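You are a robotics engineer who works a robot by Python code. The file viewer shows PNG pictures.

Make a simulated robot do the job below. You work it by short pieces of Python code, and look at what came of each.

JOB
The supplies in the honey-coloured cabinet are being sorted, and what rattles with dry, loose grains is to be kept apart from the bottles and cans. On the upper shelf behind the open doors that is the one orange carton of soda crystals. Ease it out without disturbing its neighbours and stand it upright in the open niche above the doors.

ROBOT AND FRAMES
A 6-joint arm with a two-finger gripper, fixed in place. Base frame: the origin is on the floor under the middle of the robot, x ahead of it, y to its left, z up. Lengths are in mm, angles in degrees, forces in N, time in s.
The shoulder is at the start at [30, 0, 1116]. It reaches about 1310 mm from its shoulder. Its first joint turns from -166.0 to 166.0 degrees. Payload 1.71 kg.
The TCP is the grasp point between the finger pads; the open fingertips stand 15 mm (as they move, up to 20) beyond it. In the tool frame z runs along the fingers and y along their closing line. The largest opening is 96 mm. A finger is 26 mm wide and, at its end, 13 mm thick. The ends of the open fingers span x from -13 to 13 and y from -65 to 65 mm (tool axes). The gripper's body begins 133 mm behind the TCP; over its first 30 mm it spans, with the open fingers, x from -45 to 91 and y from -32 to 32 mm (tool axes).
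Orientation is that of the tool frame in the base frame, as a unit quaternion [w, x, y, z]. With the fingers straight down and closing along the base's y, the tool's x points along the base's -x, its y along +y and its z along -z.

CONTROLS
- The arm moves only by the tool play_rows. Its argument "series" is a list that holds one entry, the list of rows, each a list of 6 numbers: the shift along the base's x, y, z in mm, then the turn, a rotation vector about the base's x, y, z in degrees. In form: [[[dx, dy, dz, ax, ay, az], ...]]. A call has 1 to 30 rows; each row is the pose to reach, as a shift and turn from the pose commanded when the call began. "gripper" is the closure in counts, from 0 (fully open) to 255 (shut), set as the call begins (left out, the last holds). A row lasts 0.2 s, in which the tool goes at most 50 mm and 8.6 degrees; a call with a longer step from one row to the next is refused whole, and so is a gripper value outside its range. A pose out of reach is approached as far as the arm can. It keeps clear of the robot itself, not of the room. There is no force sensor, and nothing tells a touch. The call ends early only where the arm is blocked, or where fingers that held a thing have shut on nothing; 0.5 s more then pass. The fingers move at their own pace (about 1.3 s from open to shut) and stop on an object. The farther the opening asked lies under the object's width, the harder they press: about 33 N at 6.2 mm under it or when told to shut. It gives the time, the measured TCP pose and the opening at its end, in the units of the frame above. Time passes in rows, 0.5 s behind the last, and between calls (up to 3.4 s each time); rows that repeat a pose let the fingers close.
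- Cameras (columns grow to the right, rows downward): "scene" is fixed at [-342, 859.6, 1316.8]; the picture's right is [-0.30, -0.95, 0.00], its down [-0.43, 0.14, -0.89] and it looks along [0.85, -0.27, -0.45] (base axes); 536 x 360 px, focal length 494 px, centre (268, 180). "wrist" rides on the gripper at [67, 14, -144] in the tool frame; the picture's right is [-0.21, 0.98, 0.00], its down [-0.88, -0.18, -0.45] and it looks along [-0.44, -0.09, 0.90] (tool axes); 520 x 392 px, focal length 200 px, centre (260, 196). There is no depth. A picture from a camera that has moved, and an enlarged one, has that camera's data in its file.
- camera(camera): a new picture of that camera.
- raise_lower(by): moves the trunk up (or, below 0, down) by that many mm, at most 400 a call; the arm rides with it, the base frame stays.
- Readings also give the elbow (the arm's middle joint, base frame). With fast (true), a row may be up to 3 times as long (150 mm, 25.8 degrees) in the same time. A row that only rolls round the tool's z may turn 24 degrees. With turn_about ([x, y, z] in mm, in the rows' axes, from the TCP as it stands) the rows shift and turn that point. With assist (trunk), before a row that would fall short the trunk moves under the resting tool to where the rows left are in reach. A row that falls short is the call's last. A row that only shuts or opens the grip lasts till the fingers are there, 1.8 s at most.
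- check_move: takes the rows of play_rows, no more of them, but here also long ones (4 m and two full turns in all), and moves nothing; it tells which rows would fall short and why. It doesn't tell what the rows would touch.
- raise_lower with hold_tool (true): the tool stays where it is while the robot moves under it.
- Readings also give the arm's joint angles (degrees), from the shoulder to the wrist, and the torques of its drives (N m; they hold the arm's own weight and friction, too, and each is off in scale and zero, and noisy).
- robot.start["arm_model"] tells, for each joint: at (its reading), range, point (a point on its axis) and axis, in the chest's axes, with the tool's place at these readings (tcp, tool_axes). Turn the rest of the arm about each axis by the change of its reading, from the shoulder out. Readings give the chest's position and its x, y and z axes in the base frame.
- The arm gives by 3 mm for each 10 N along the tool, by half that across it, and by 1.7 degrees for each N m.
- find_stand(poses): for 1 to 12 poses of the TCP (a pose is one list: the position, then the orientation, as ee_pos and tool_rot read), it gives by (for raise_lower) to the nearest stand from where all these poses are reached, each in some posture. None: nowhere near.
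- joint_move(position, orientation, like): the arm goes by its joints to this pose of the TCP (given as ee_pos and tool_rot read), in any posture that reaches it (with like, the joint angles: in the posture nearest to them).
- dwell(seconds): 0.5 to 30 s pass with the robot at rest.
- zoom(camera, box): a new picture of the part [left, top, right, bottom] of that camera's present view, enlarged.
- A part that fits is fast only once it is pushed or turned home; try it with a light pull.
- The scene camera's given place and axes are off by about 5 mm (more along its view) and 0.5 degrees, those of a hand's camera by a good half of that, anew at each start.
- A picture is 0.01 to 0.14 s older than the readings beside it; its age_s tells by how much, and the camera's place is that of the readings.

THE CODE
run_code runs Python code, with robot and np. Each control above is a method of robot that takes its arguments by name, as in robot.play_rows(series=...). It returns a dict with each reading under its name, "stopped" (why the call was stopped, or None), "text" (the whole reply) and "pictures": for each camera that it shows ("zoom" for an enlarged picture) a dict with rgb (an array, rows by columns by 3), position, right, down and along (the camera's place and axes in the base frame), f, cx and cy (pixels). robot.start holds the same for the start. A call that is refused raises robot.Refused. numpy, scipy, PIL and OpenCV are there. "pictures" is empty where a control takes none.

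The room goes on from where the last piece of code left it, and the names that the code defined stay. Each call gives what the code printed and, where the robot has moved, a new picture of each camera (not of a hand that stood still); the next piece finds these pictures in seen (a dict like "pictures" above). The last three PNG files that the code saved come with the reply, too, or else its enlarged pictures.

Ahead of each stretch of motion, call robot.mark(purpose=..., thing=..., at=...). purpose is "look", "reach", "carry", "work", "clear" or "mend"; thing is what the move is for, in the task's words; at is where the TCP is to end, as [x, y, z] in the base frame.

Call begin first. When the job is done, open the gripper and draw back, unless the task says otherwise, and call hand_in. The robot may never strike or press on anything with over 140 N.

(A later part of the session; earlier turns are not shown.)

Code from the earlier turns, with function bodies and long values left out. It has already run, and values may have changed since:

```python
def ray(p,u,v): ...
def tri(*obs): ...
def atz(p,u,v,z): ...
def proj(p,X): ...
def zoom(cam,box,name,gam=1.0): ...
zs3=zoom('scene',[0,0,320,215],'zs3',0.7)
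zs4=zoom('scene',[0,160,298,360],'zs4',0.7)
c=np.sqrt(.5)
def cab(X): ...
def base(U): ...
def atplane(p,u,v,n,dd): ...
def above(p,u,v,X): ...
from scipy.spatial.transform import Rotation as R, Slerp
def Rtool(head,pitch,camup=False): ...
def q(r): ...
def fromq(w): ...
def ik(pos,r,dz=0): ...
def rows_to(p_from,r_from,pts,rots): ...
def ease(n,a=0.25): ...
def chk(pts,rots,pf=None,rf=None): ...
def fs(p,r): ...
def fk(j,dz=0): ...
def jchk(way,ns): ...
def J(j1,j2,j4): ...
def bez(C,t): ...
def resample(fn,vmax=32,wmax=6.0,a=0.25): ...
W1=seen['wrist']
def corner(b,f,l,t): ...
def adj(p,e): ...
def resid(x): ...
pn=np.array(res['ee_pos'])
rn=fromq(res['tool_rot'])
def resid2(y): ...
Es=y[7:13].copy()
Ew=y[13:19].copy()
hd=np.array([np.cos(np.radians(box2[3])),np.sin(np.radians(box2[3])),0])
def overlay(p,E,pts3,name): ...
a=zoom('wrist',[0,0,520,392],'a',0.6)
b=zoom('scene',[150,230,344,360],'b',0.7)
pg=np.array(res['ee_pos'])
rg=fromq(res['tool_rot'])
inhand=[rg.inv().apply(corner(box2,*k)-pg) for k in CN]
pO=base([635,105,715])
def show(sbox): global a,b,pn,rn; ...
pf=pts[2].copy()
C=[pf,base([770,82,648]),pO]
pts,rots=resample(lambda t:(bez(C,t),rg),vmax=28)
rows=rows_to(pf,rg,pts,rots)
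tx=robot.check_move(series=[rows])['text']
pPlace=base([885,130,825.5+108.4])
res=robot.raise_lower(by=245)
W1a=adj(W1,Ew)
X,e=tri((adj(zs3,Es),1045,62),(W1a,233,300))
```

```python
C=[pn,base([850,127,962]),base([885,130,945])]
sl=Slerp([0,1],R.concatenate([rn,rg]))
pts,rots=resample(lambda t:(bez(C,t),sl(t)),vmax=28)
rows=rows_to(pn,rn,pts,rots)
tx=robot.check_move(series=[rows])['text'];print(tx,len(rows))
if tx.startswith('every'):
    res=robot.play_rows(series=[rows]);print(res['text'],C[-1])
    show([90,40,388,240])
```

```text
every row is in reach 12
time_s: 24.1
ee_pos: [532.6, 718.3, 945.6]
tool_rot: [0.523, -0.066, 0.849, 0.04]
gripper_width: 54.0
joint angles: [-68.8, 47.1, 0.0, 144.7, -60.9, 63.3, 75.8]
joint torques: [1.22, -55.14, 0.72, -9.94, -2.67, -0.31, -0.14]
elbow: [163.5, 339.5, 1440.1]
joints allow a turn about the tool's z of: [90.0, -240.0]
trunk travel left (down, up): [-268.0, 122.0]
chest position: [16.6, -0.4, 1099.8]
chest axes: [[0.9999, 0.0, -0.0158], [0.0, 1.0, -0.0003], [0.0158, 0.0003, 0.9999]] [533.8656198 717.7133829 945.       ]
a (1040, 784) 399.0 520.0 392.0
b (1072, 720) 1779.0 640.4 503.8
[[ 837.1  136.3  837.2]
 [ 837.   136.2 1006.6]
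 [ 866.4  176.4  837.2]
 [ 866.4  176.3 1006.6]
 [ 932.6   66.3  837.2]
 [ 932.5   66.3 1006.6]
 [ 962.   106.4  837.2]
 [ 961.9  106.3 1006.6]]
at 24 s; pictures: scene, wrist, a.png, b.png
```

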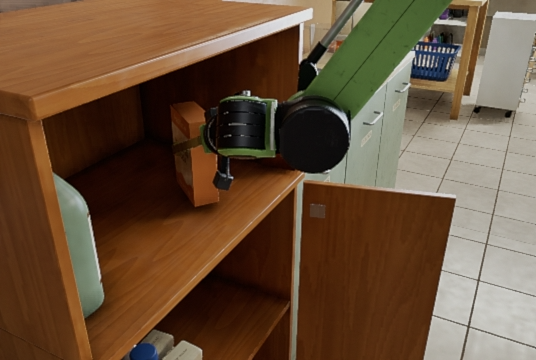

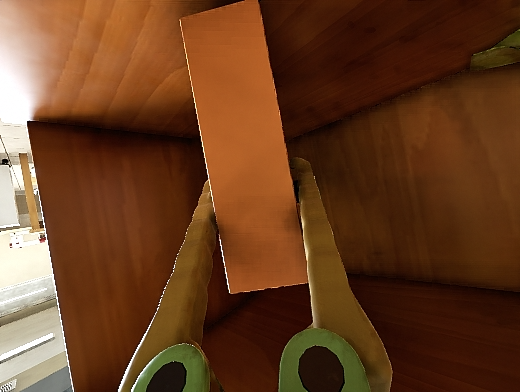

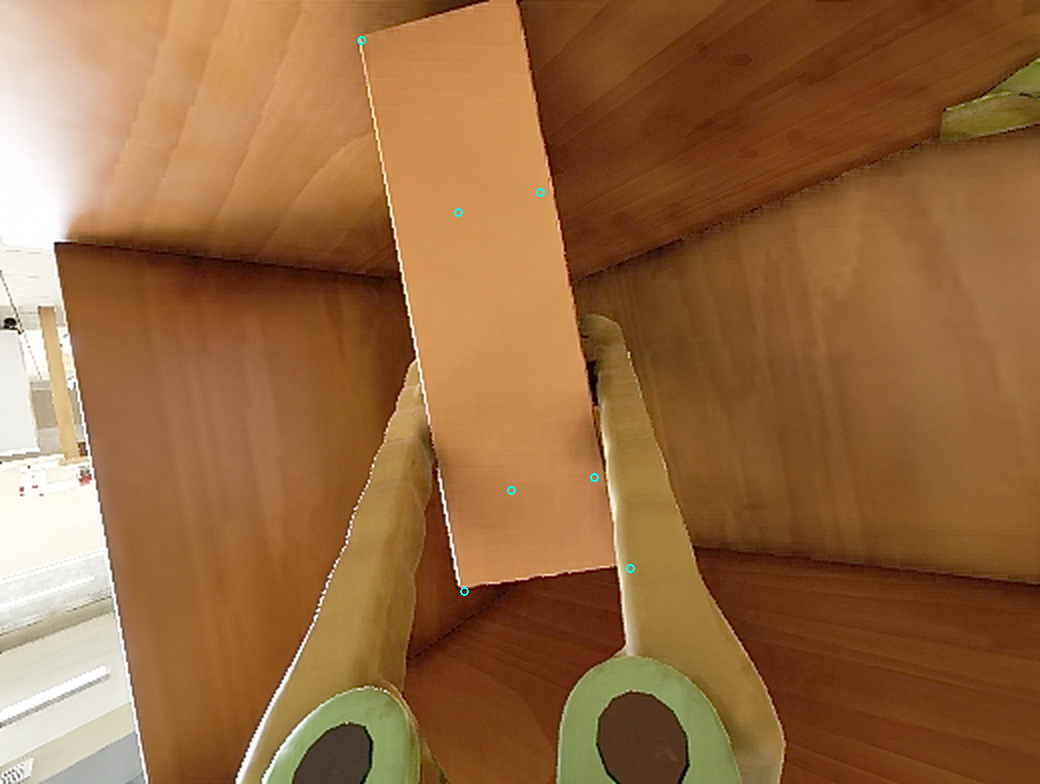

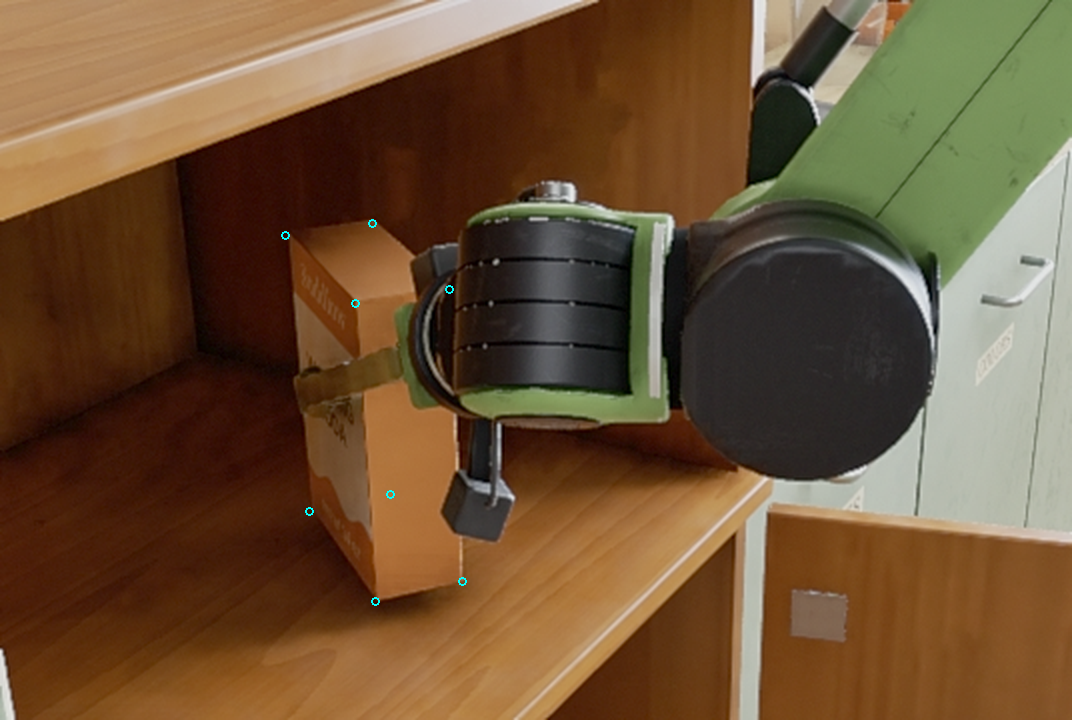

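```python
print(cab(atplane(adj(a,Ew),56,242,[-c,c,0],-81.5)))
res=robot.play_rows(series=[[[0,0,d,0,0,0] for d in (-5,-9,-11.2,-12.5)]]);print(res['text'])
show([130,90,309,220])
```

```text
[771.8 -81.5 822.8]
time_s: 25.4
ee_pos: [535.8, 719.2, 936.0]
tool_rot: [0.523, -0.066, 0.849, 0.04]
gripper_width: 54.0
joint angles: [-68.7, 48.3, 0.0, 145.6, -60.9, 63.2, 75.7]
joint torques: [1.21, -56.73, 0.09, -9.91, -2.47, -0.23, -0.21]
elbow: [166.0, 348.3, 1433.1]
joints allow a turn about the tool's z of: [90.0, -240.0]
trunk travel left (down, up): [-268.0, 122.0]
chest position: [16.6, -0.4, 1099.8]
chest axes: [[0.9999, 0.0, -0.0158], [0.0, 1.0, -0.0003], [0.0158, 0.0003, 0.9999]]
a (1040, 784) 399.0 520.0 392.0
b (1072, 720) 2739.0 804.6 498.4
[[840.  134.7 827.6]
 [839.9 134.6 997. ]
 [869.3 174.8 827.6]
 [869.3 174.7 997. ]
 [935.5  64.7 827.6]
 [935.4  64.6 997. ]
 [964.9 104.8 827.6]
 [964.8 104.7 997. ]]
at 25 s; pictures: scene, wrist, a.png, b.png
```

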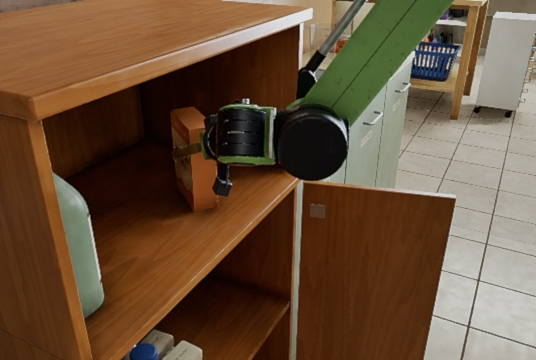

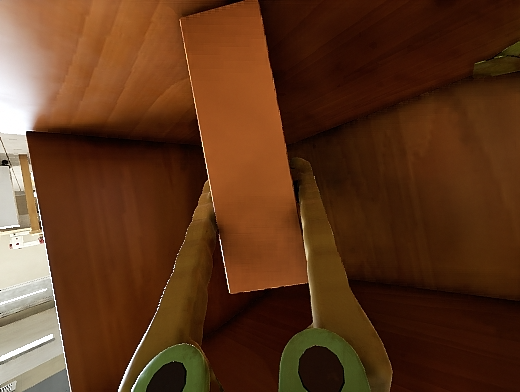

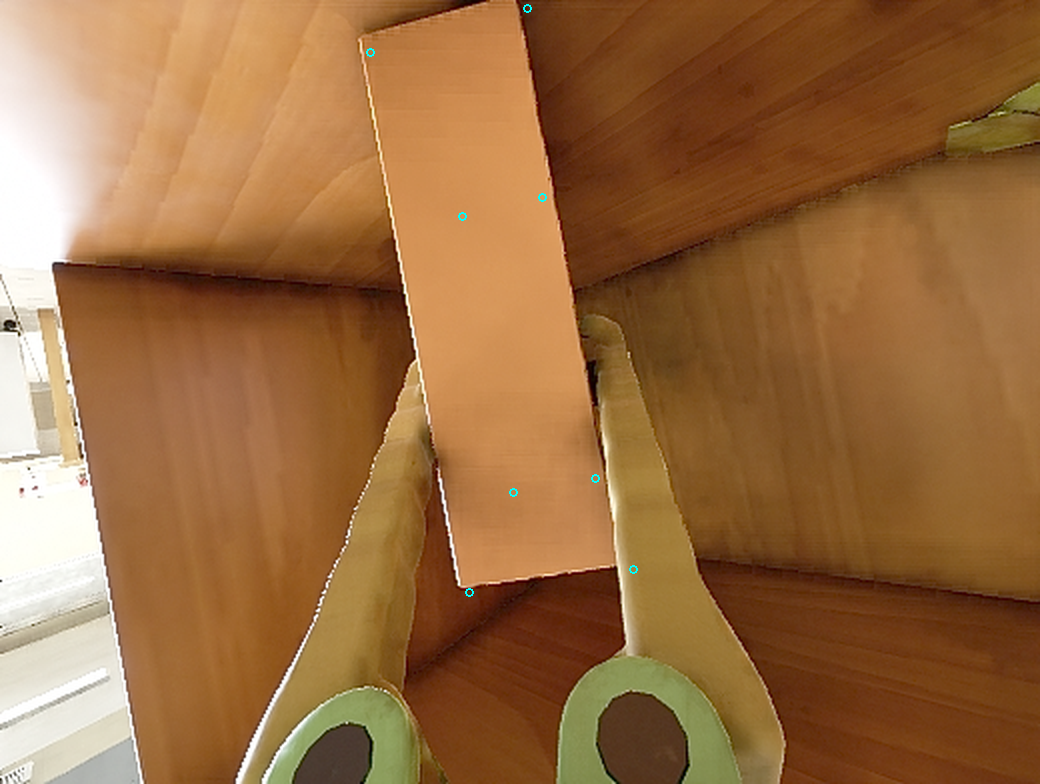

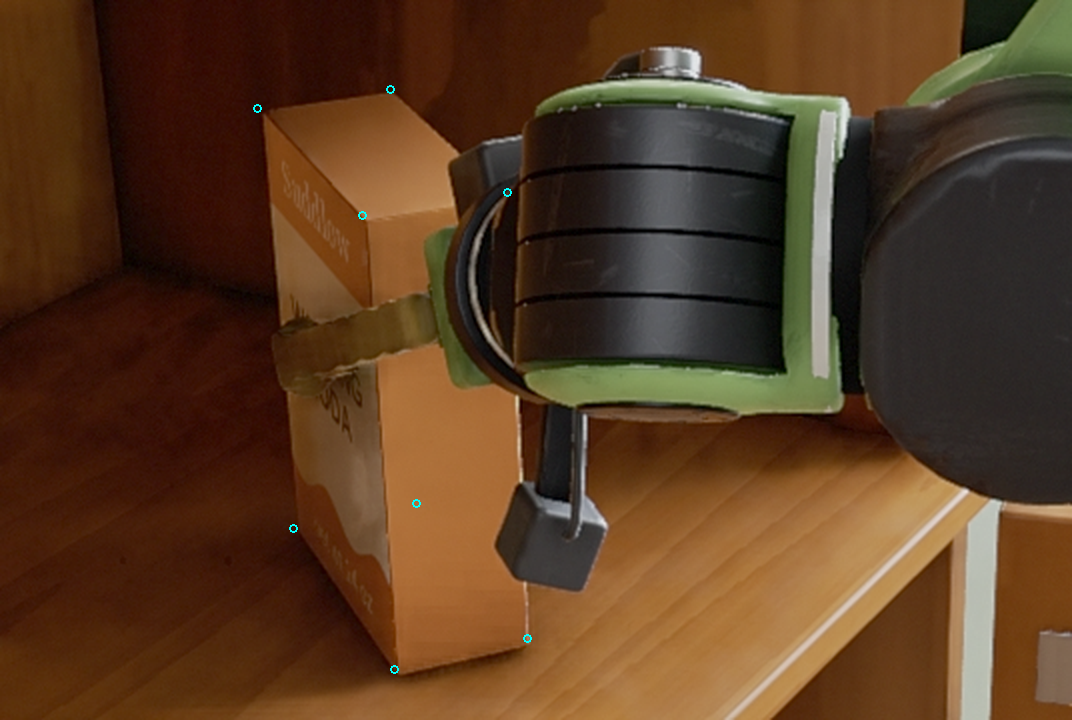

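```python
res=robot.play_rows(series=[[[0,0,d,0,0,0] for d in (-1.8,-3.2)]]);print(res['text'])
show([130,90,309,220])
```

```text
time_s: 25.9
ee_pos: [534.3, 718.3, 932.2]
tool_rot: [0.524, -0.066, 0.848, 0.04]
gripper_width: 54.0
joint angles: [-68.7, 48.6, 0.0, 145.8, -60.9, 63.2, 75.7]
joint torques: [1.16, -52.79, 0.71, -7.84, -0.94, 0.04, -0.18]
elbow: [165.0, 347.4, 1432.6]
joints allow a turn about the tool's z of: [90.0, -240.0]
trunk travel left (down, up): [-268.0, 122.0]
chest position: [16.5, -0.6, 1099.9]
chest axes: [[0.9999, 0.0, -0.0156], [0.0, 1.0, -0.0001], [0.0156, 0.0001, 0.9999]]
a (1040, 784) 399.0 520.0 392.0
b (1072, 720) 2739.0 804.6 498.4
[[838.5 134.9 823.7]
 [838.1 135.1 993.1]
 [867.9 175.  823.7]
 [867.4 175.2 993.1]
 [934.1  64.9 824. ]
 [933.6  65.2 993.4]
 [963.4 105.  824. ]
 [963.  105.3 993.4]]
at 26 s; pictures: scene, wrist, a.png, b.png
```

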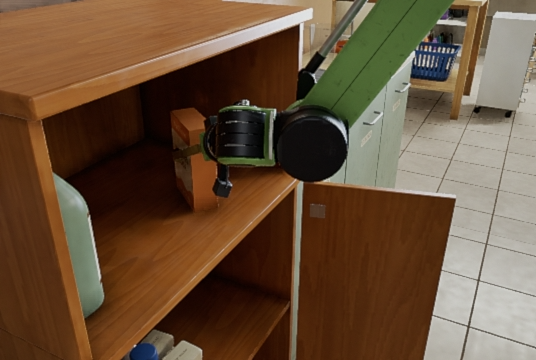

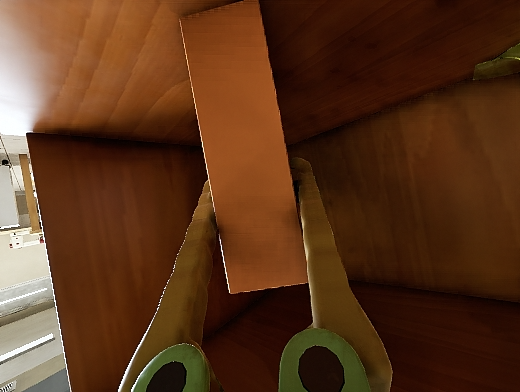

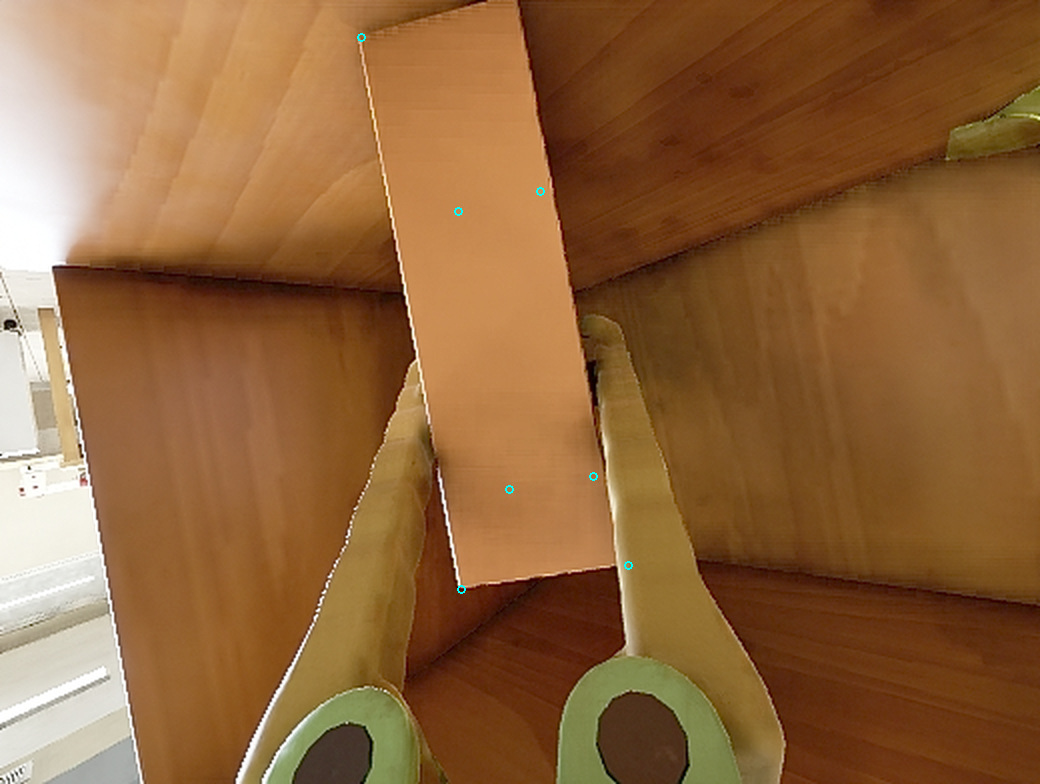

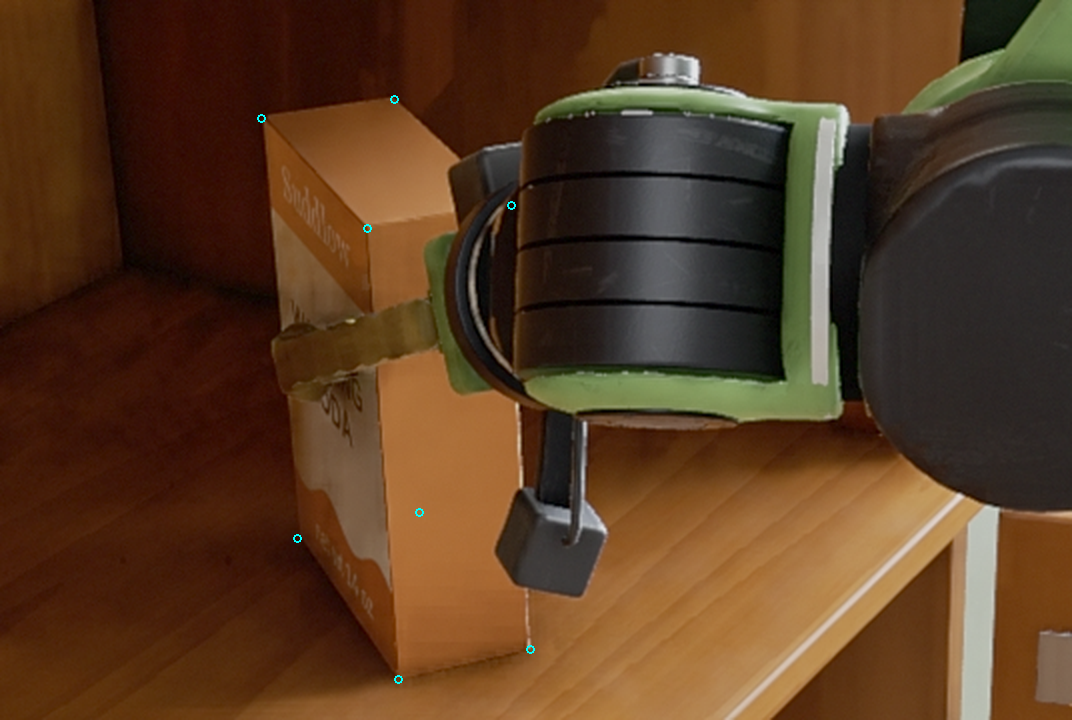

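```python
pE=base([695,175,965])
C=[pn,pn-95*hd+[0,0,10],pn-125*hd+[0,0,18],pE]
pts,rots=resample(lambda t:(bez(C,t),rn),vmax=30)
for p in pts:print(cab(p),ik(p,rn,-15),rn.inv().apply(p-pn).round(1))
rows=rows_to(pn,rn,pts,rots)
tx=robot.check_move(series=[rows])['text'];print(tx)
if tx.startswith('every'):
    robot.mark(purpose='clear',thing='orange carton of soda crystals',at=[float(k) for k in pE])
    res=robot.play_rows(series=[[[0,0,0,0,0,0]]],gripper=0);print(res['gripper_width'],res['stopped'])
    if res['gripper_width']>88:
        res=robot.play_rows(series=[rows]);print(res['text'])
        a=zoom('wrist',[0,0,520,392],'a',0.6)
        b=zoom('scene',[130,90,309,220],'b',0.7)
        d=zoom('scene',[0,160,298,360],'d',0.7)
```

```text
[878.  135.8 933.2] [-69.4  48.3 146.3 -61.1  63.8  76. ] [ 3.4  0.  -9. ]
[858.4 150.  936. ] [-71.1  47.3 147.1 -61.5  65.2  76.9] [ 11.7  -0.  -31.9]
[834.9 165.9 939.7] [-73.1  46.1 148.1 -61.9  67.   78. ] [ 21.1  -1.1 -58.9]
[810.  179.3 944.1] [-75.   44.8 149.2 -62.3  68.7  79. ] [ 29.7  -4.9 -86. ]
[783.  187.5 949.2] [-76.8  43.2 150.4 -62.6  70.3  79.8] [  37.1  -14.3 -112. ]
[755.  188.5 954.5] [-78.2  41.3 152.  -62.8  71.5  80.5] [  42.8  -30.  -135.2]
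[727.2 184.1 959.5] [-79.3  39.3 153.7 -63.   72.5  81. ] [  47.1  -50.  -155.2]
[704.  177.8 963.5] [-80.   37.6 155.3 -63.1  73.2  81.4] [  50.3  -68.7 -170.4]
[695. 175. 965.] [-80.3  37.  155.9 -63.1  73.4  81.5] [  51.5  -76.3 -176. ]
every row is in reach
96.1 None
time_s: 29.9
ee_pos: [366.8, 616.6, 962.9]
tool_rot: [0.523, -0.066, 0.849, 0.04]
gripper_width: 96.1
joint angles: [-80.5, 37.2, 0.0, 156.0, -63.0, 73.6, 81.6]
joint torques: [1.5, -42.16, 0.31, -6.24, -1.82, 0.0, -0.15]
elbow: [77.9, 296.8, 1497.9]
joints allow a turn about the tool's z of: [90.0, -250.0]
trunk travel left (down, up): [-268.0, 122.0]
chest position: [16.3, -0.4, 1099.8]
chest axes: [[0.9999, 0.0, -0.0155], [0.0, 1.0, -0.0002], [0.0155, 0.0002, 0.9999]]
a (1040, 784) 399.0 520.0 392.0
b (1072, 720) 2739.0 804.6 498.4
d (1072, 720) 1779.0 964.0 72.4
at 30 s; pictures: scene, wrist, a.png, b.png, d.png
```

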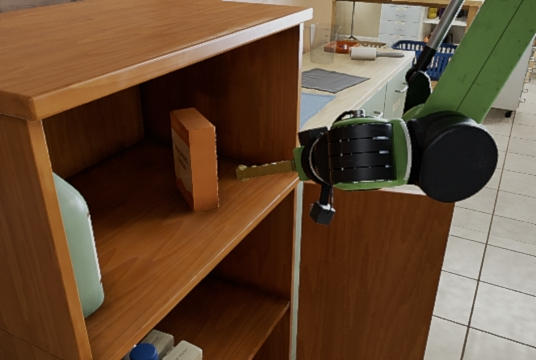

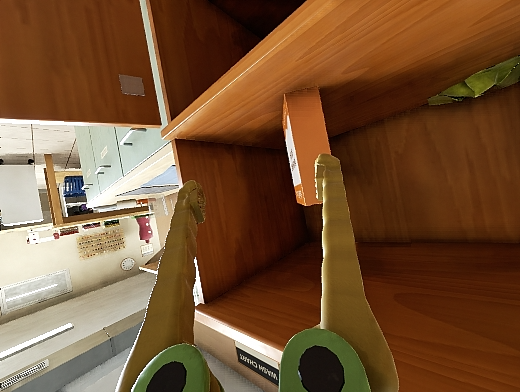

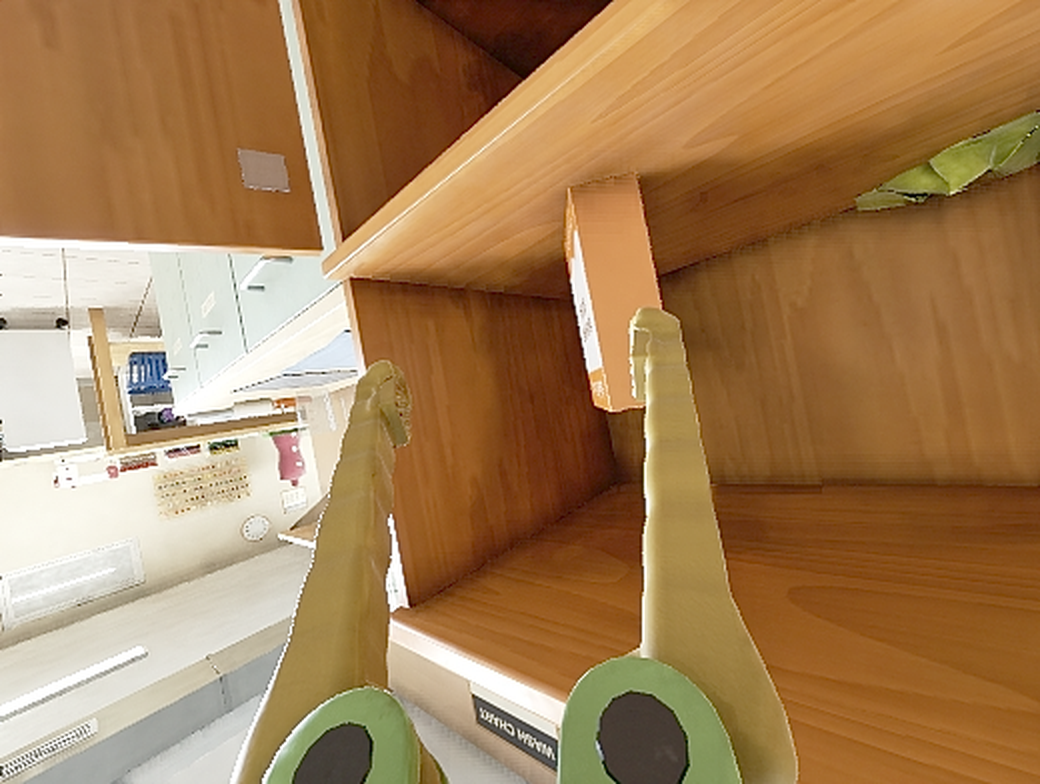

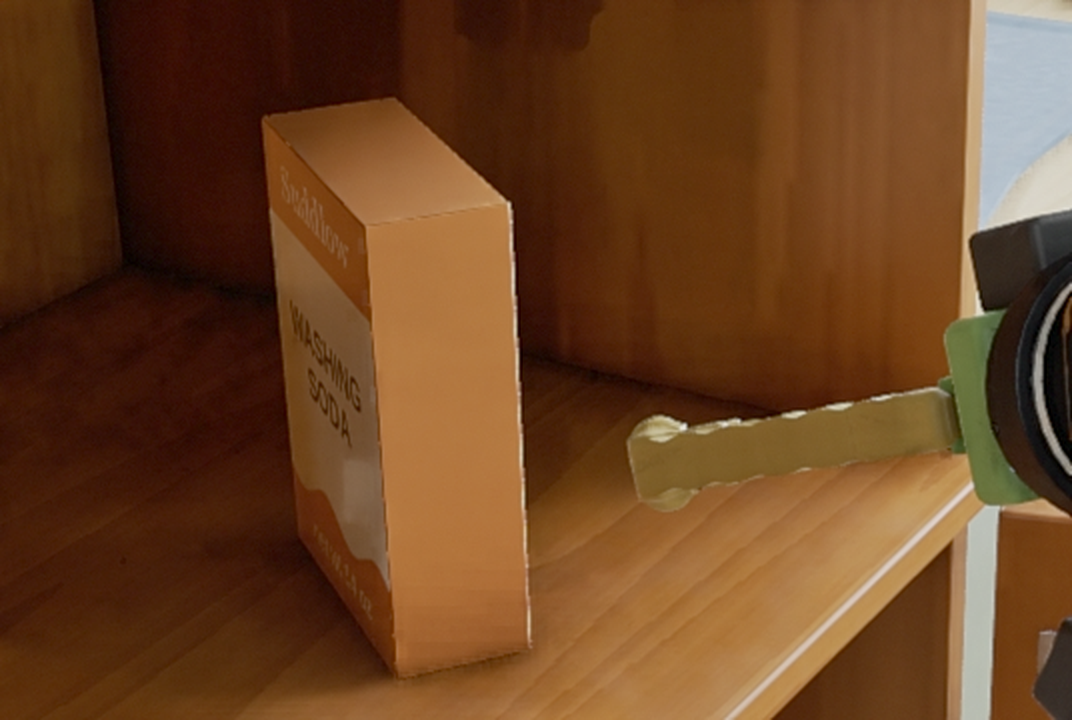

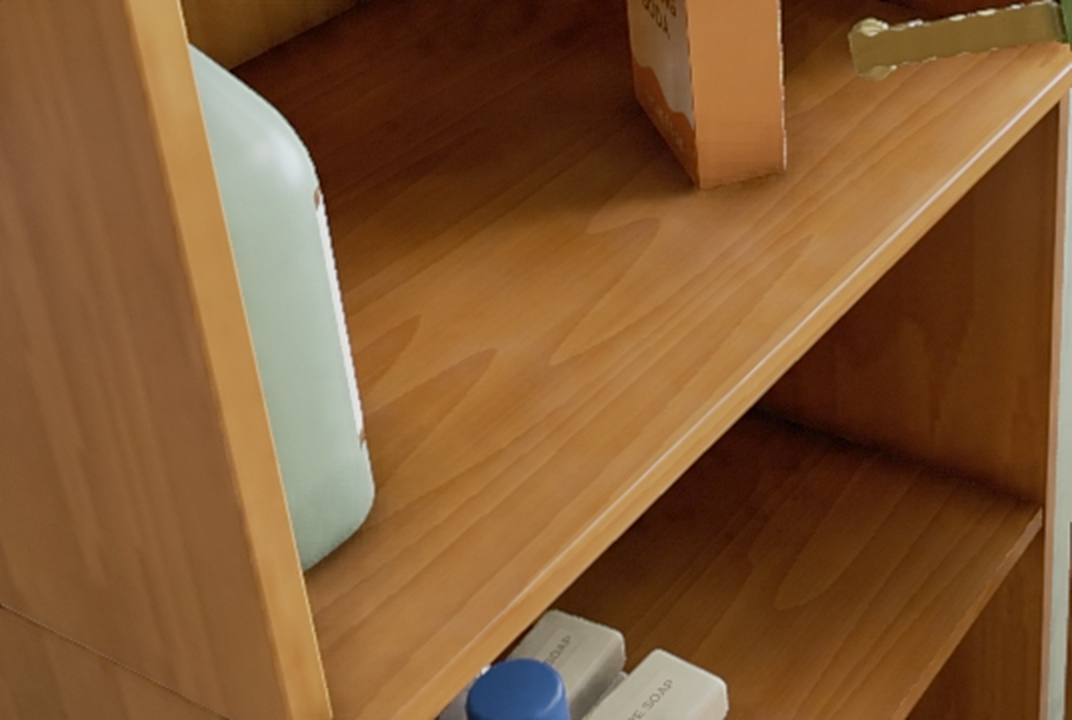

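Request:
hand_in()

```text
Handed in.
```

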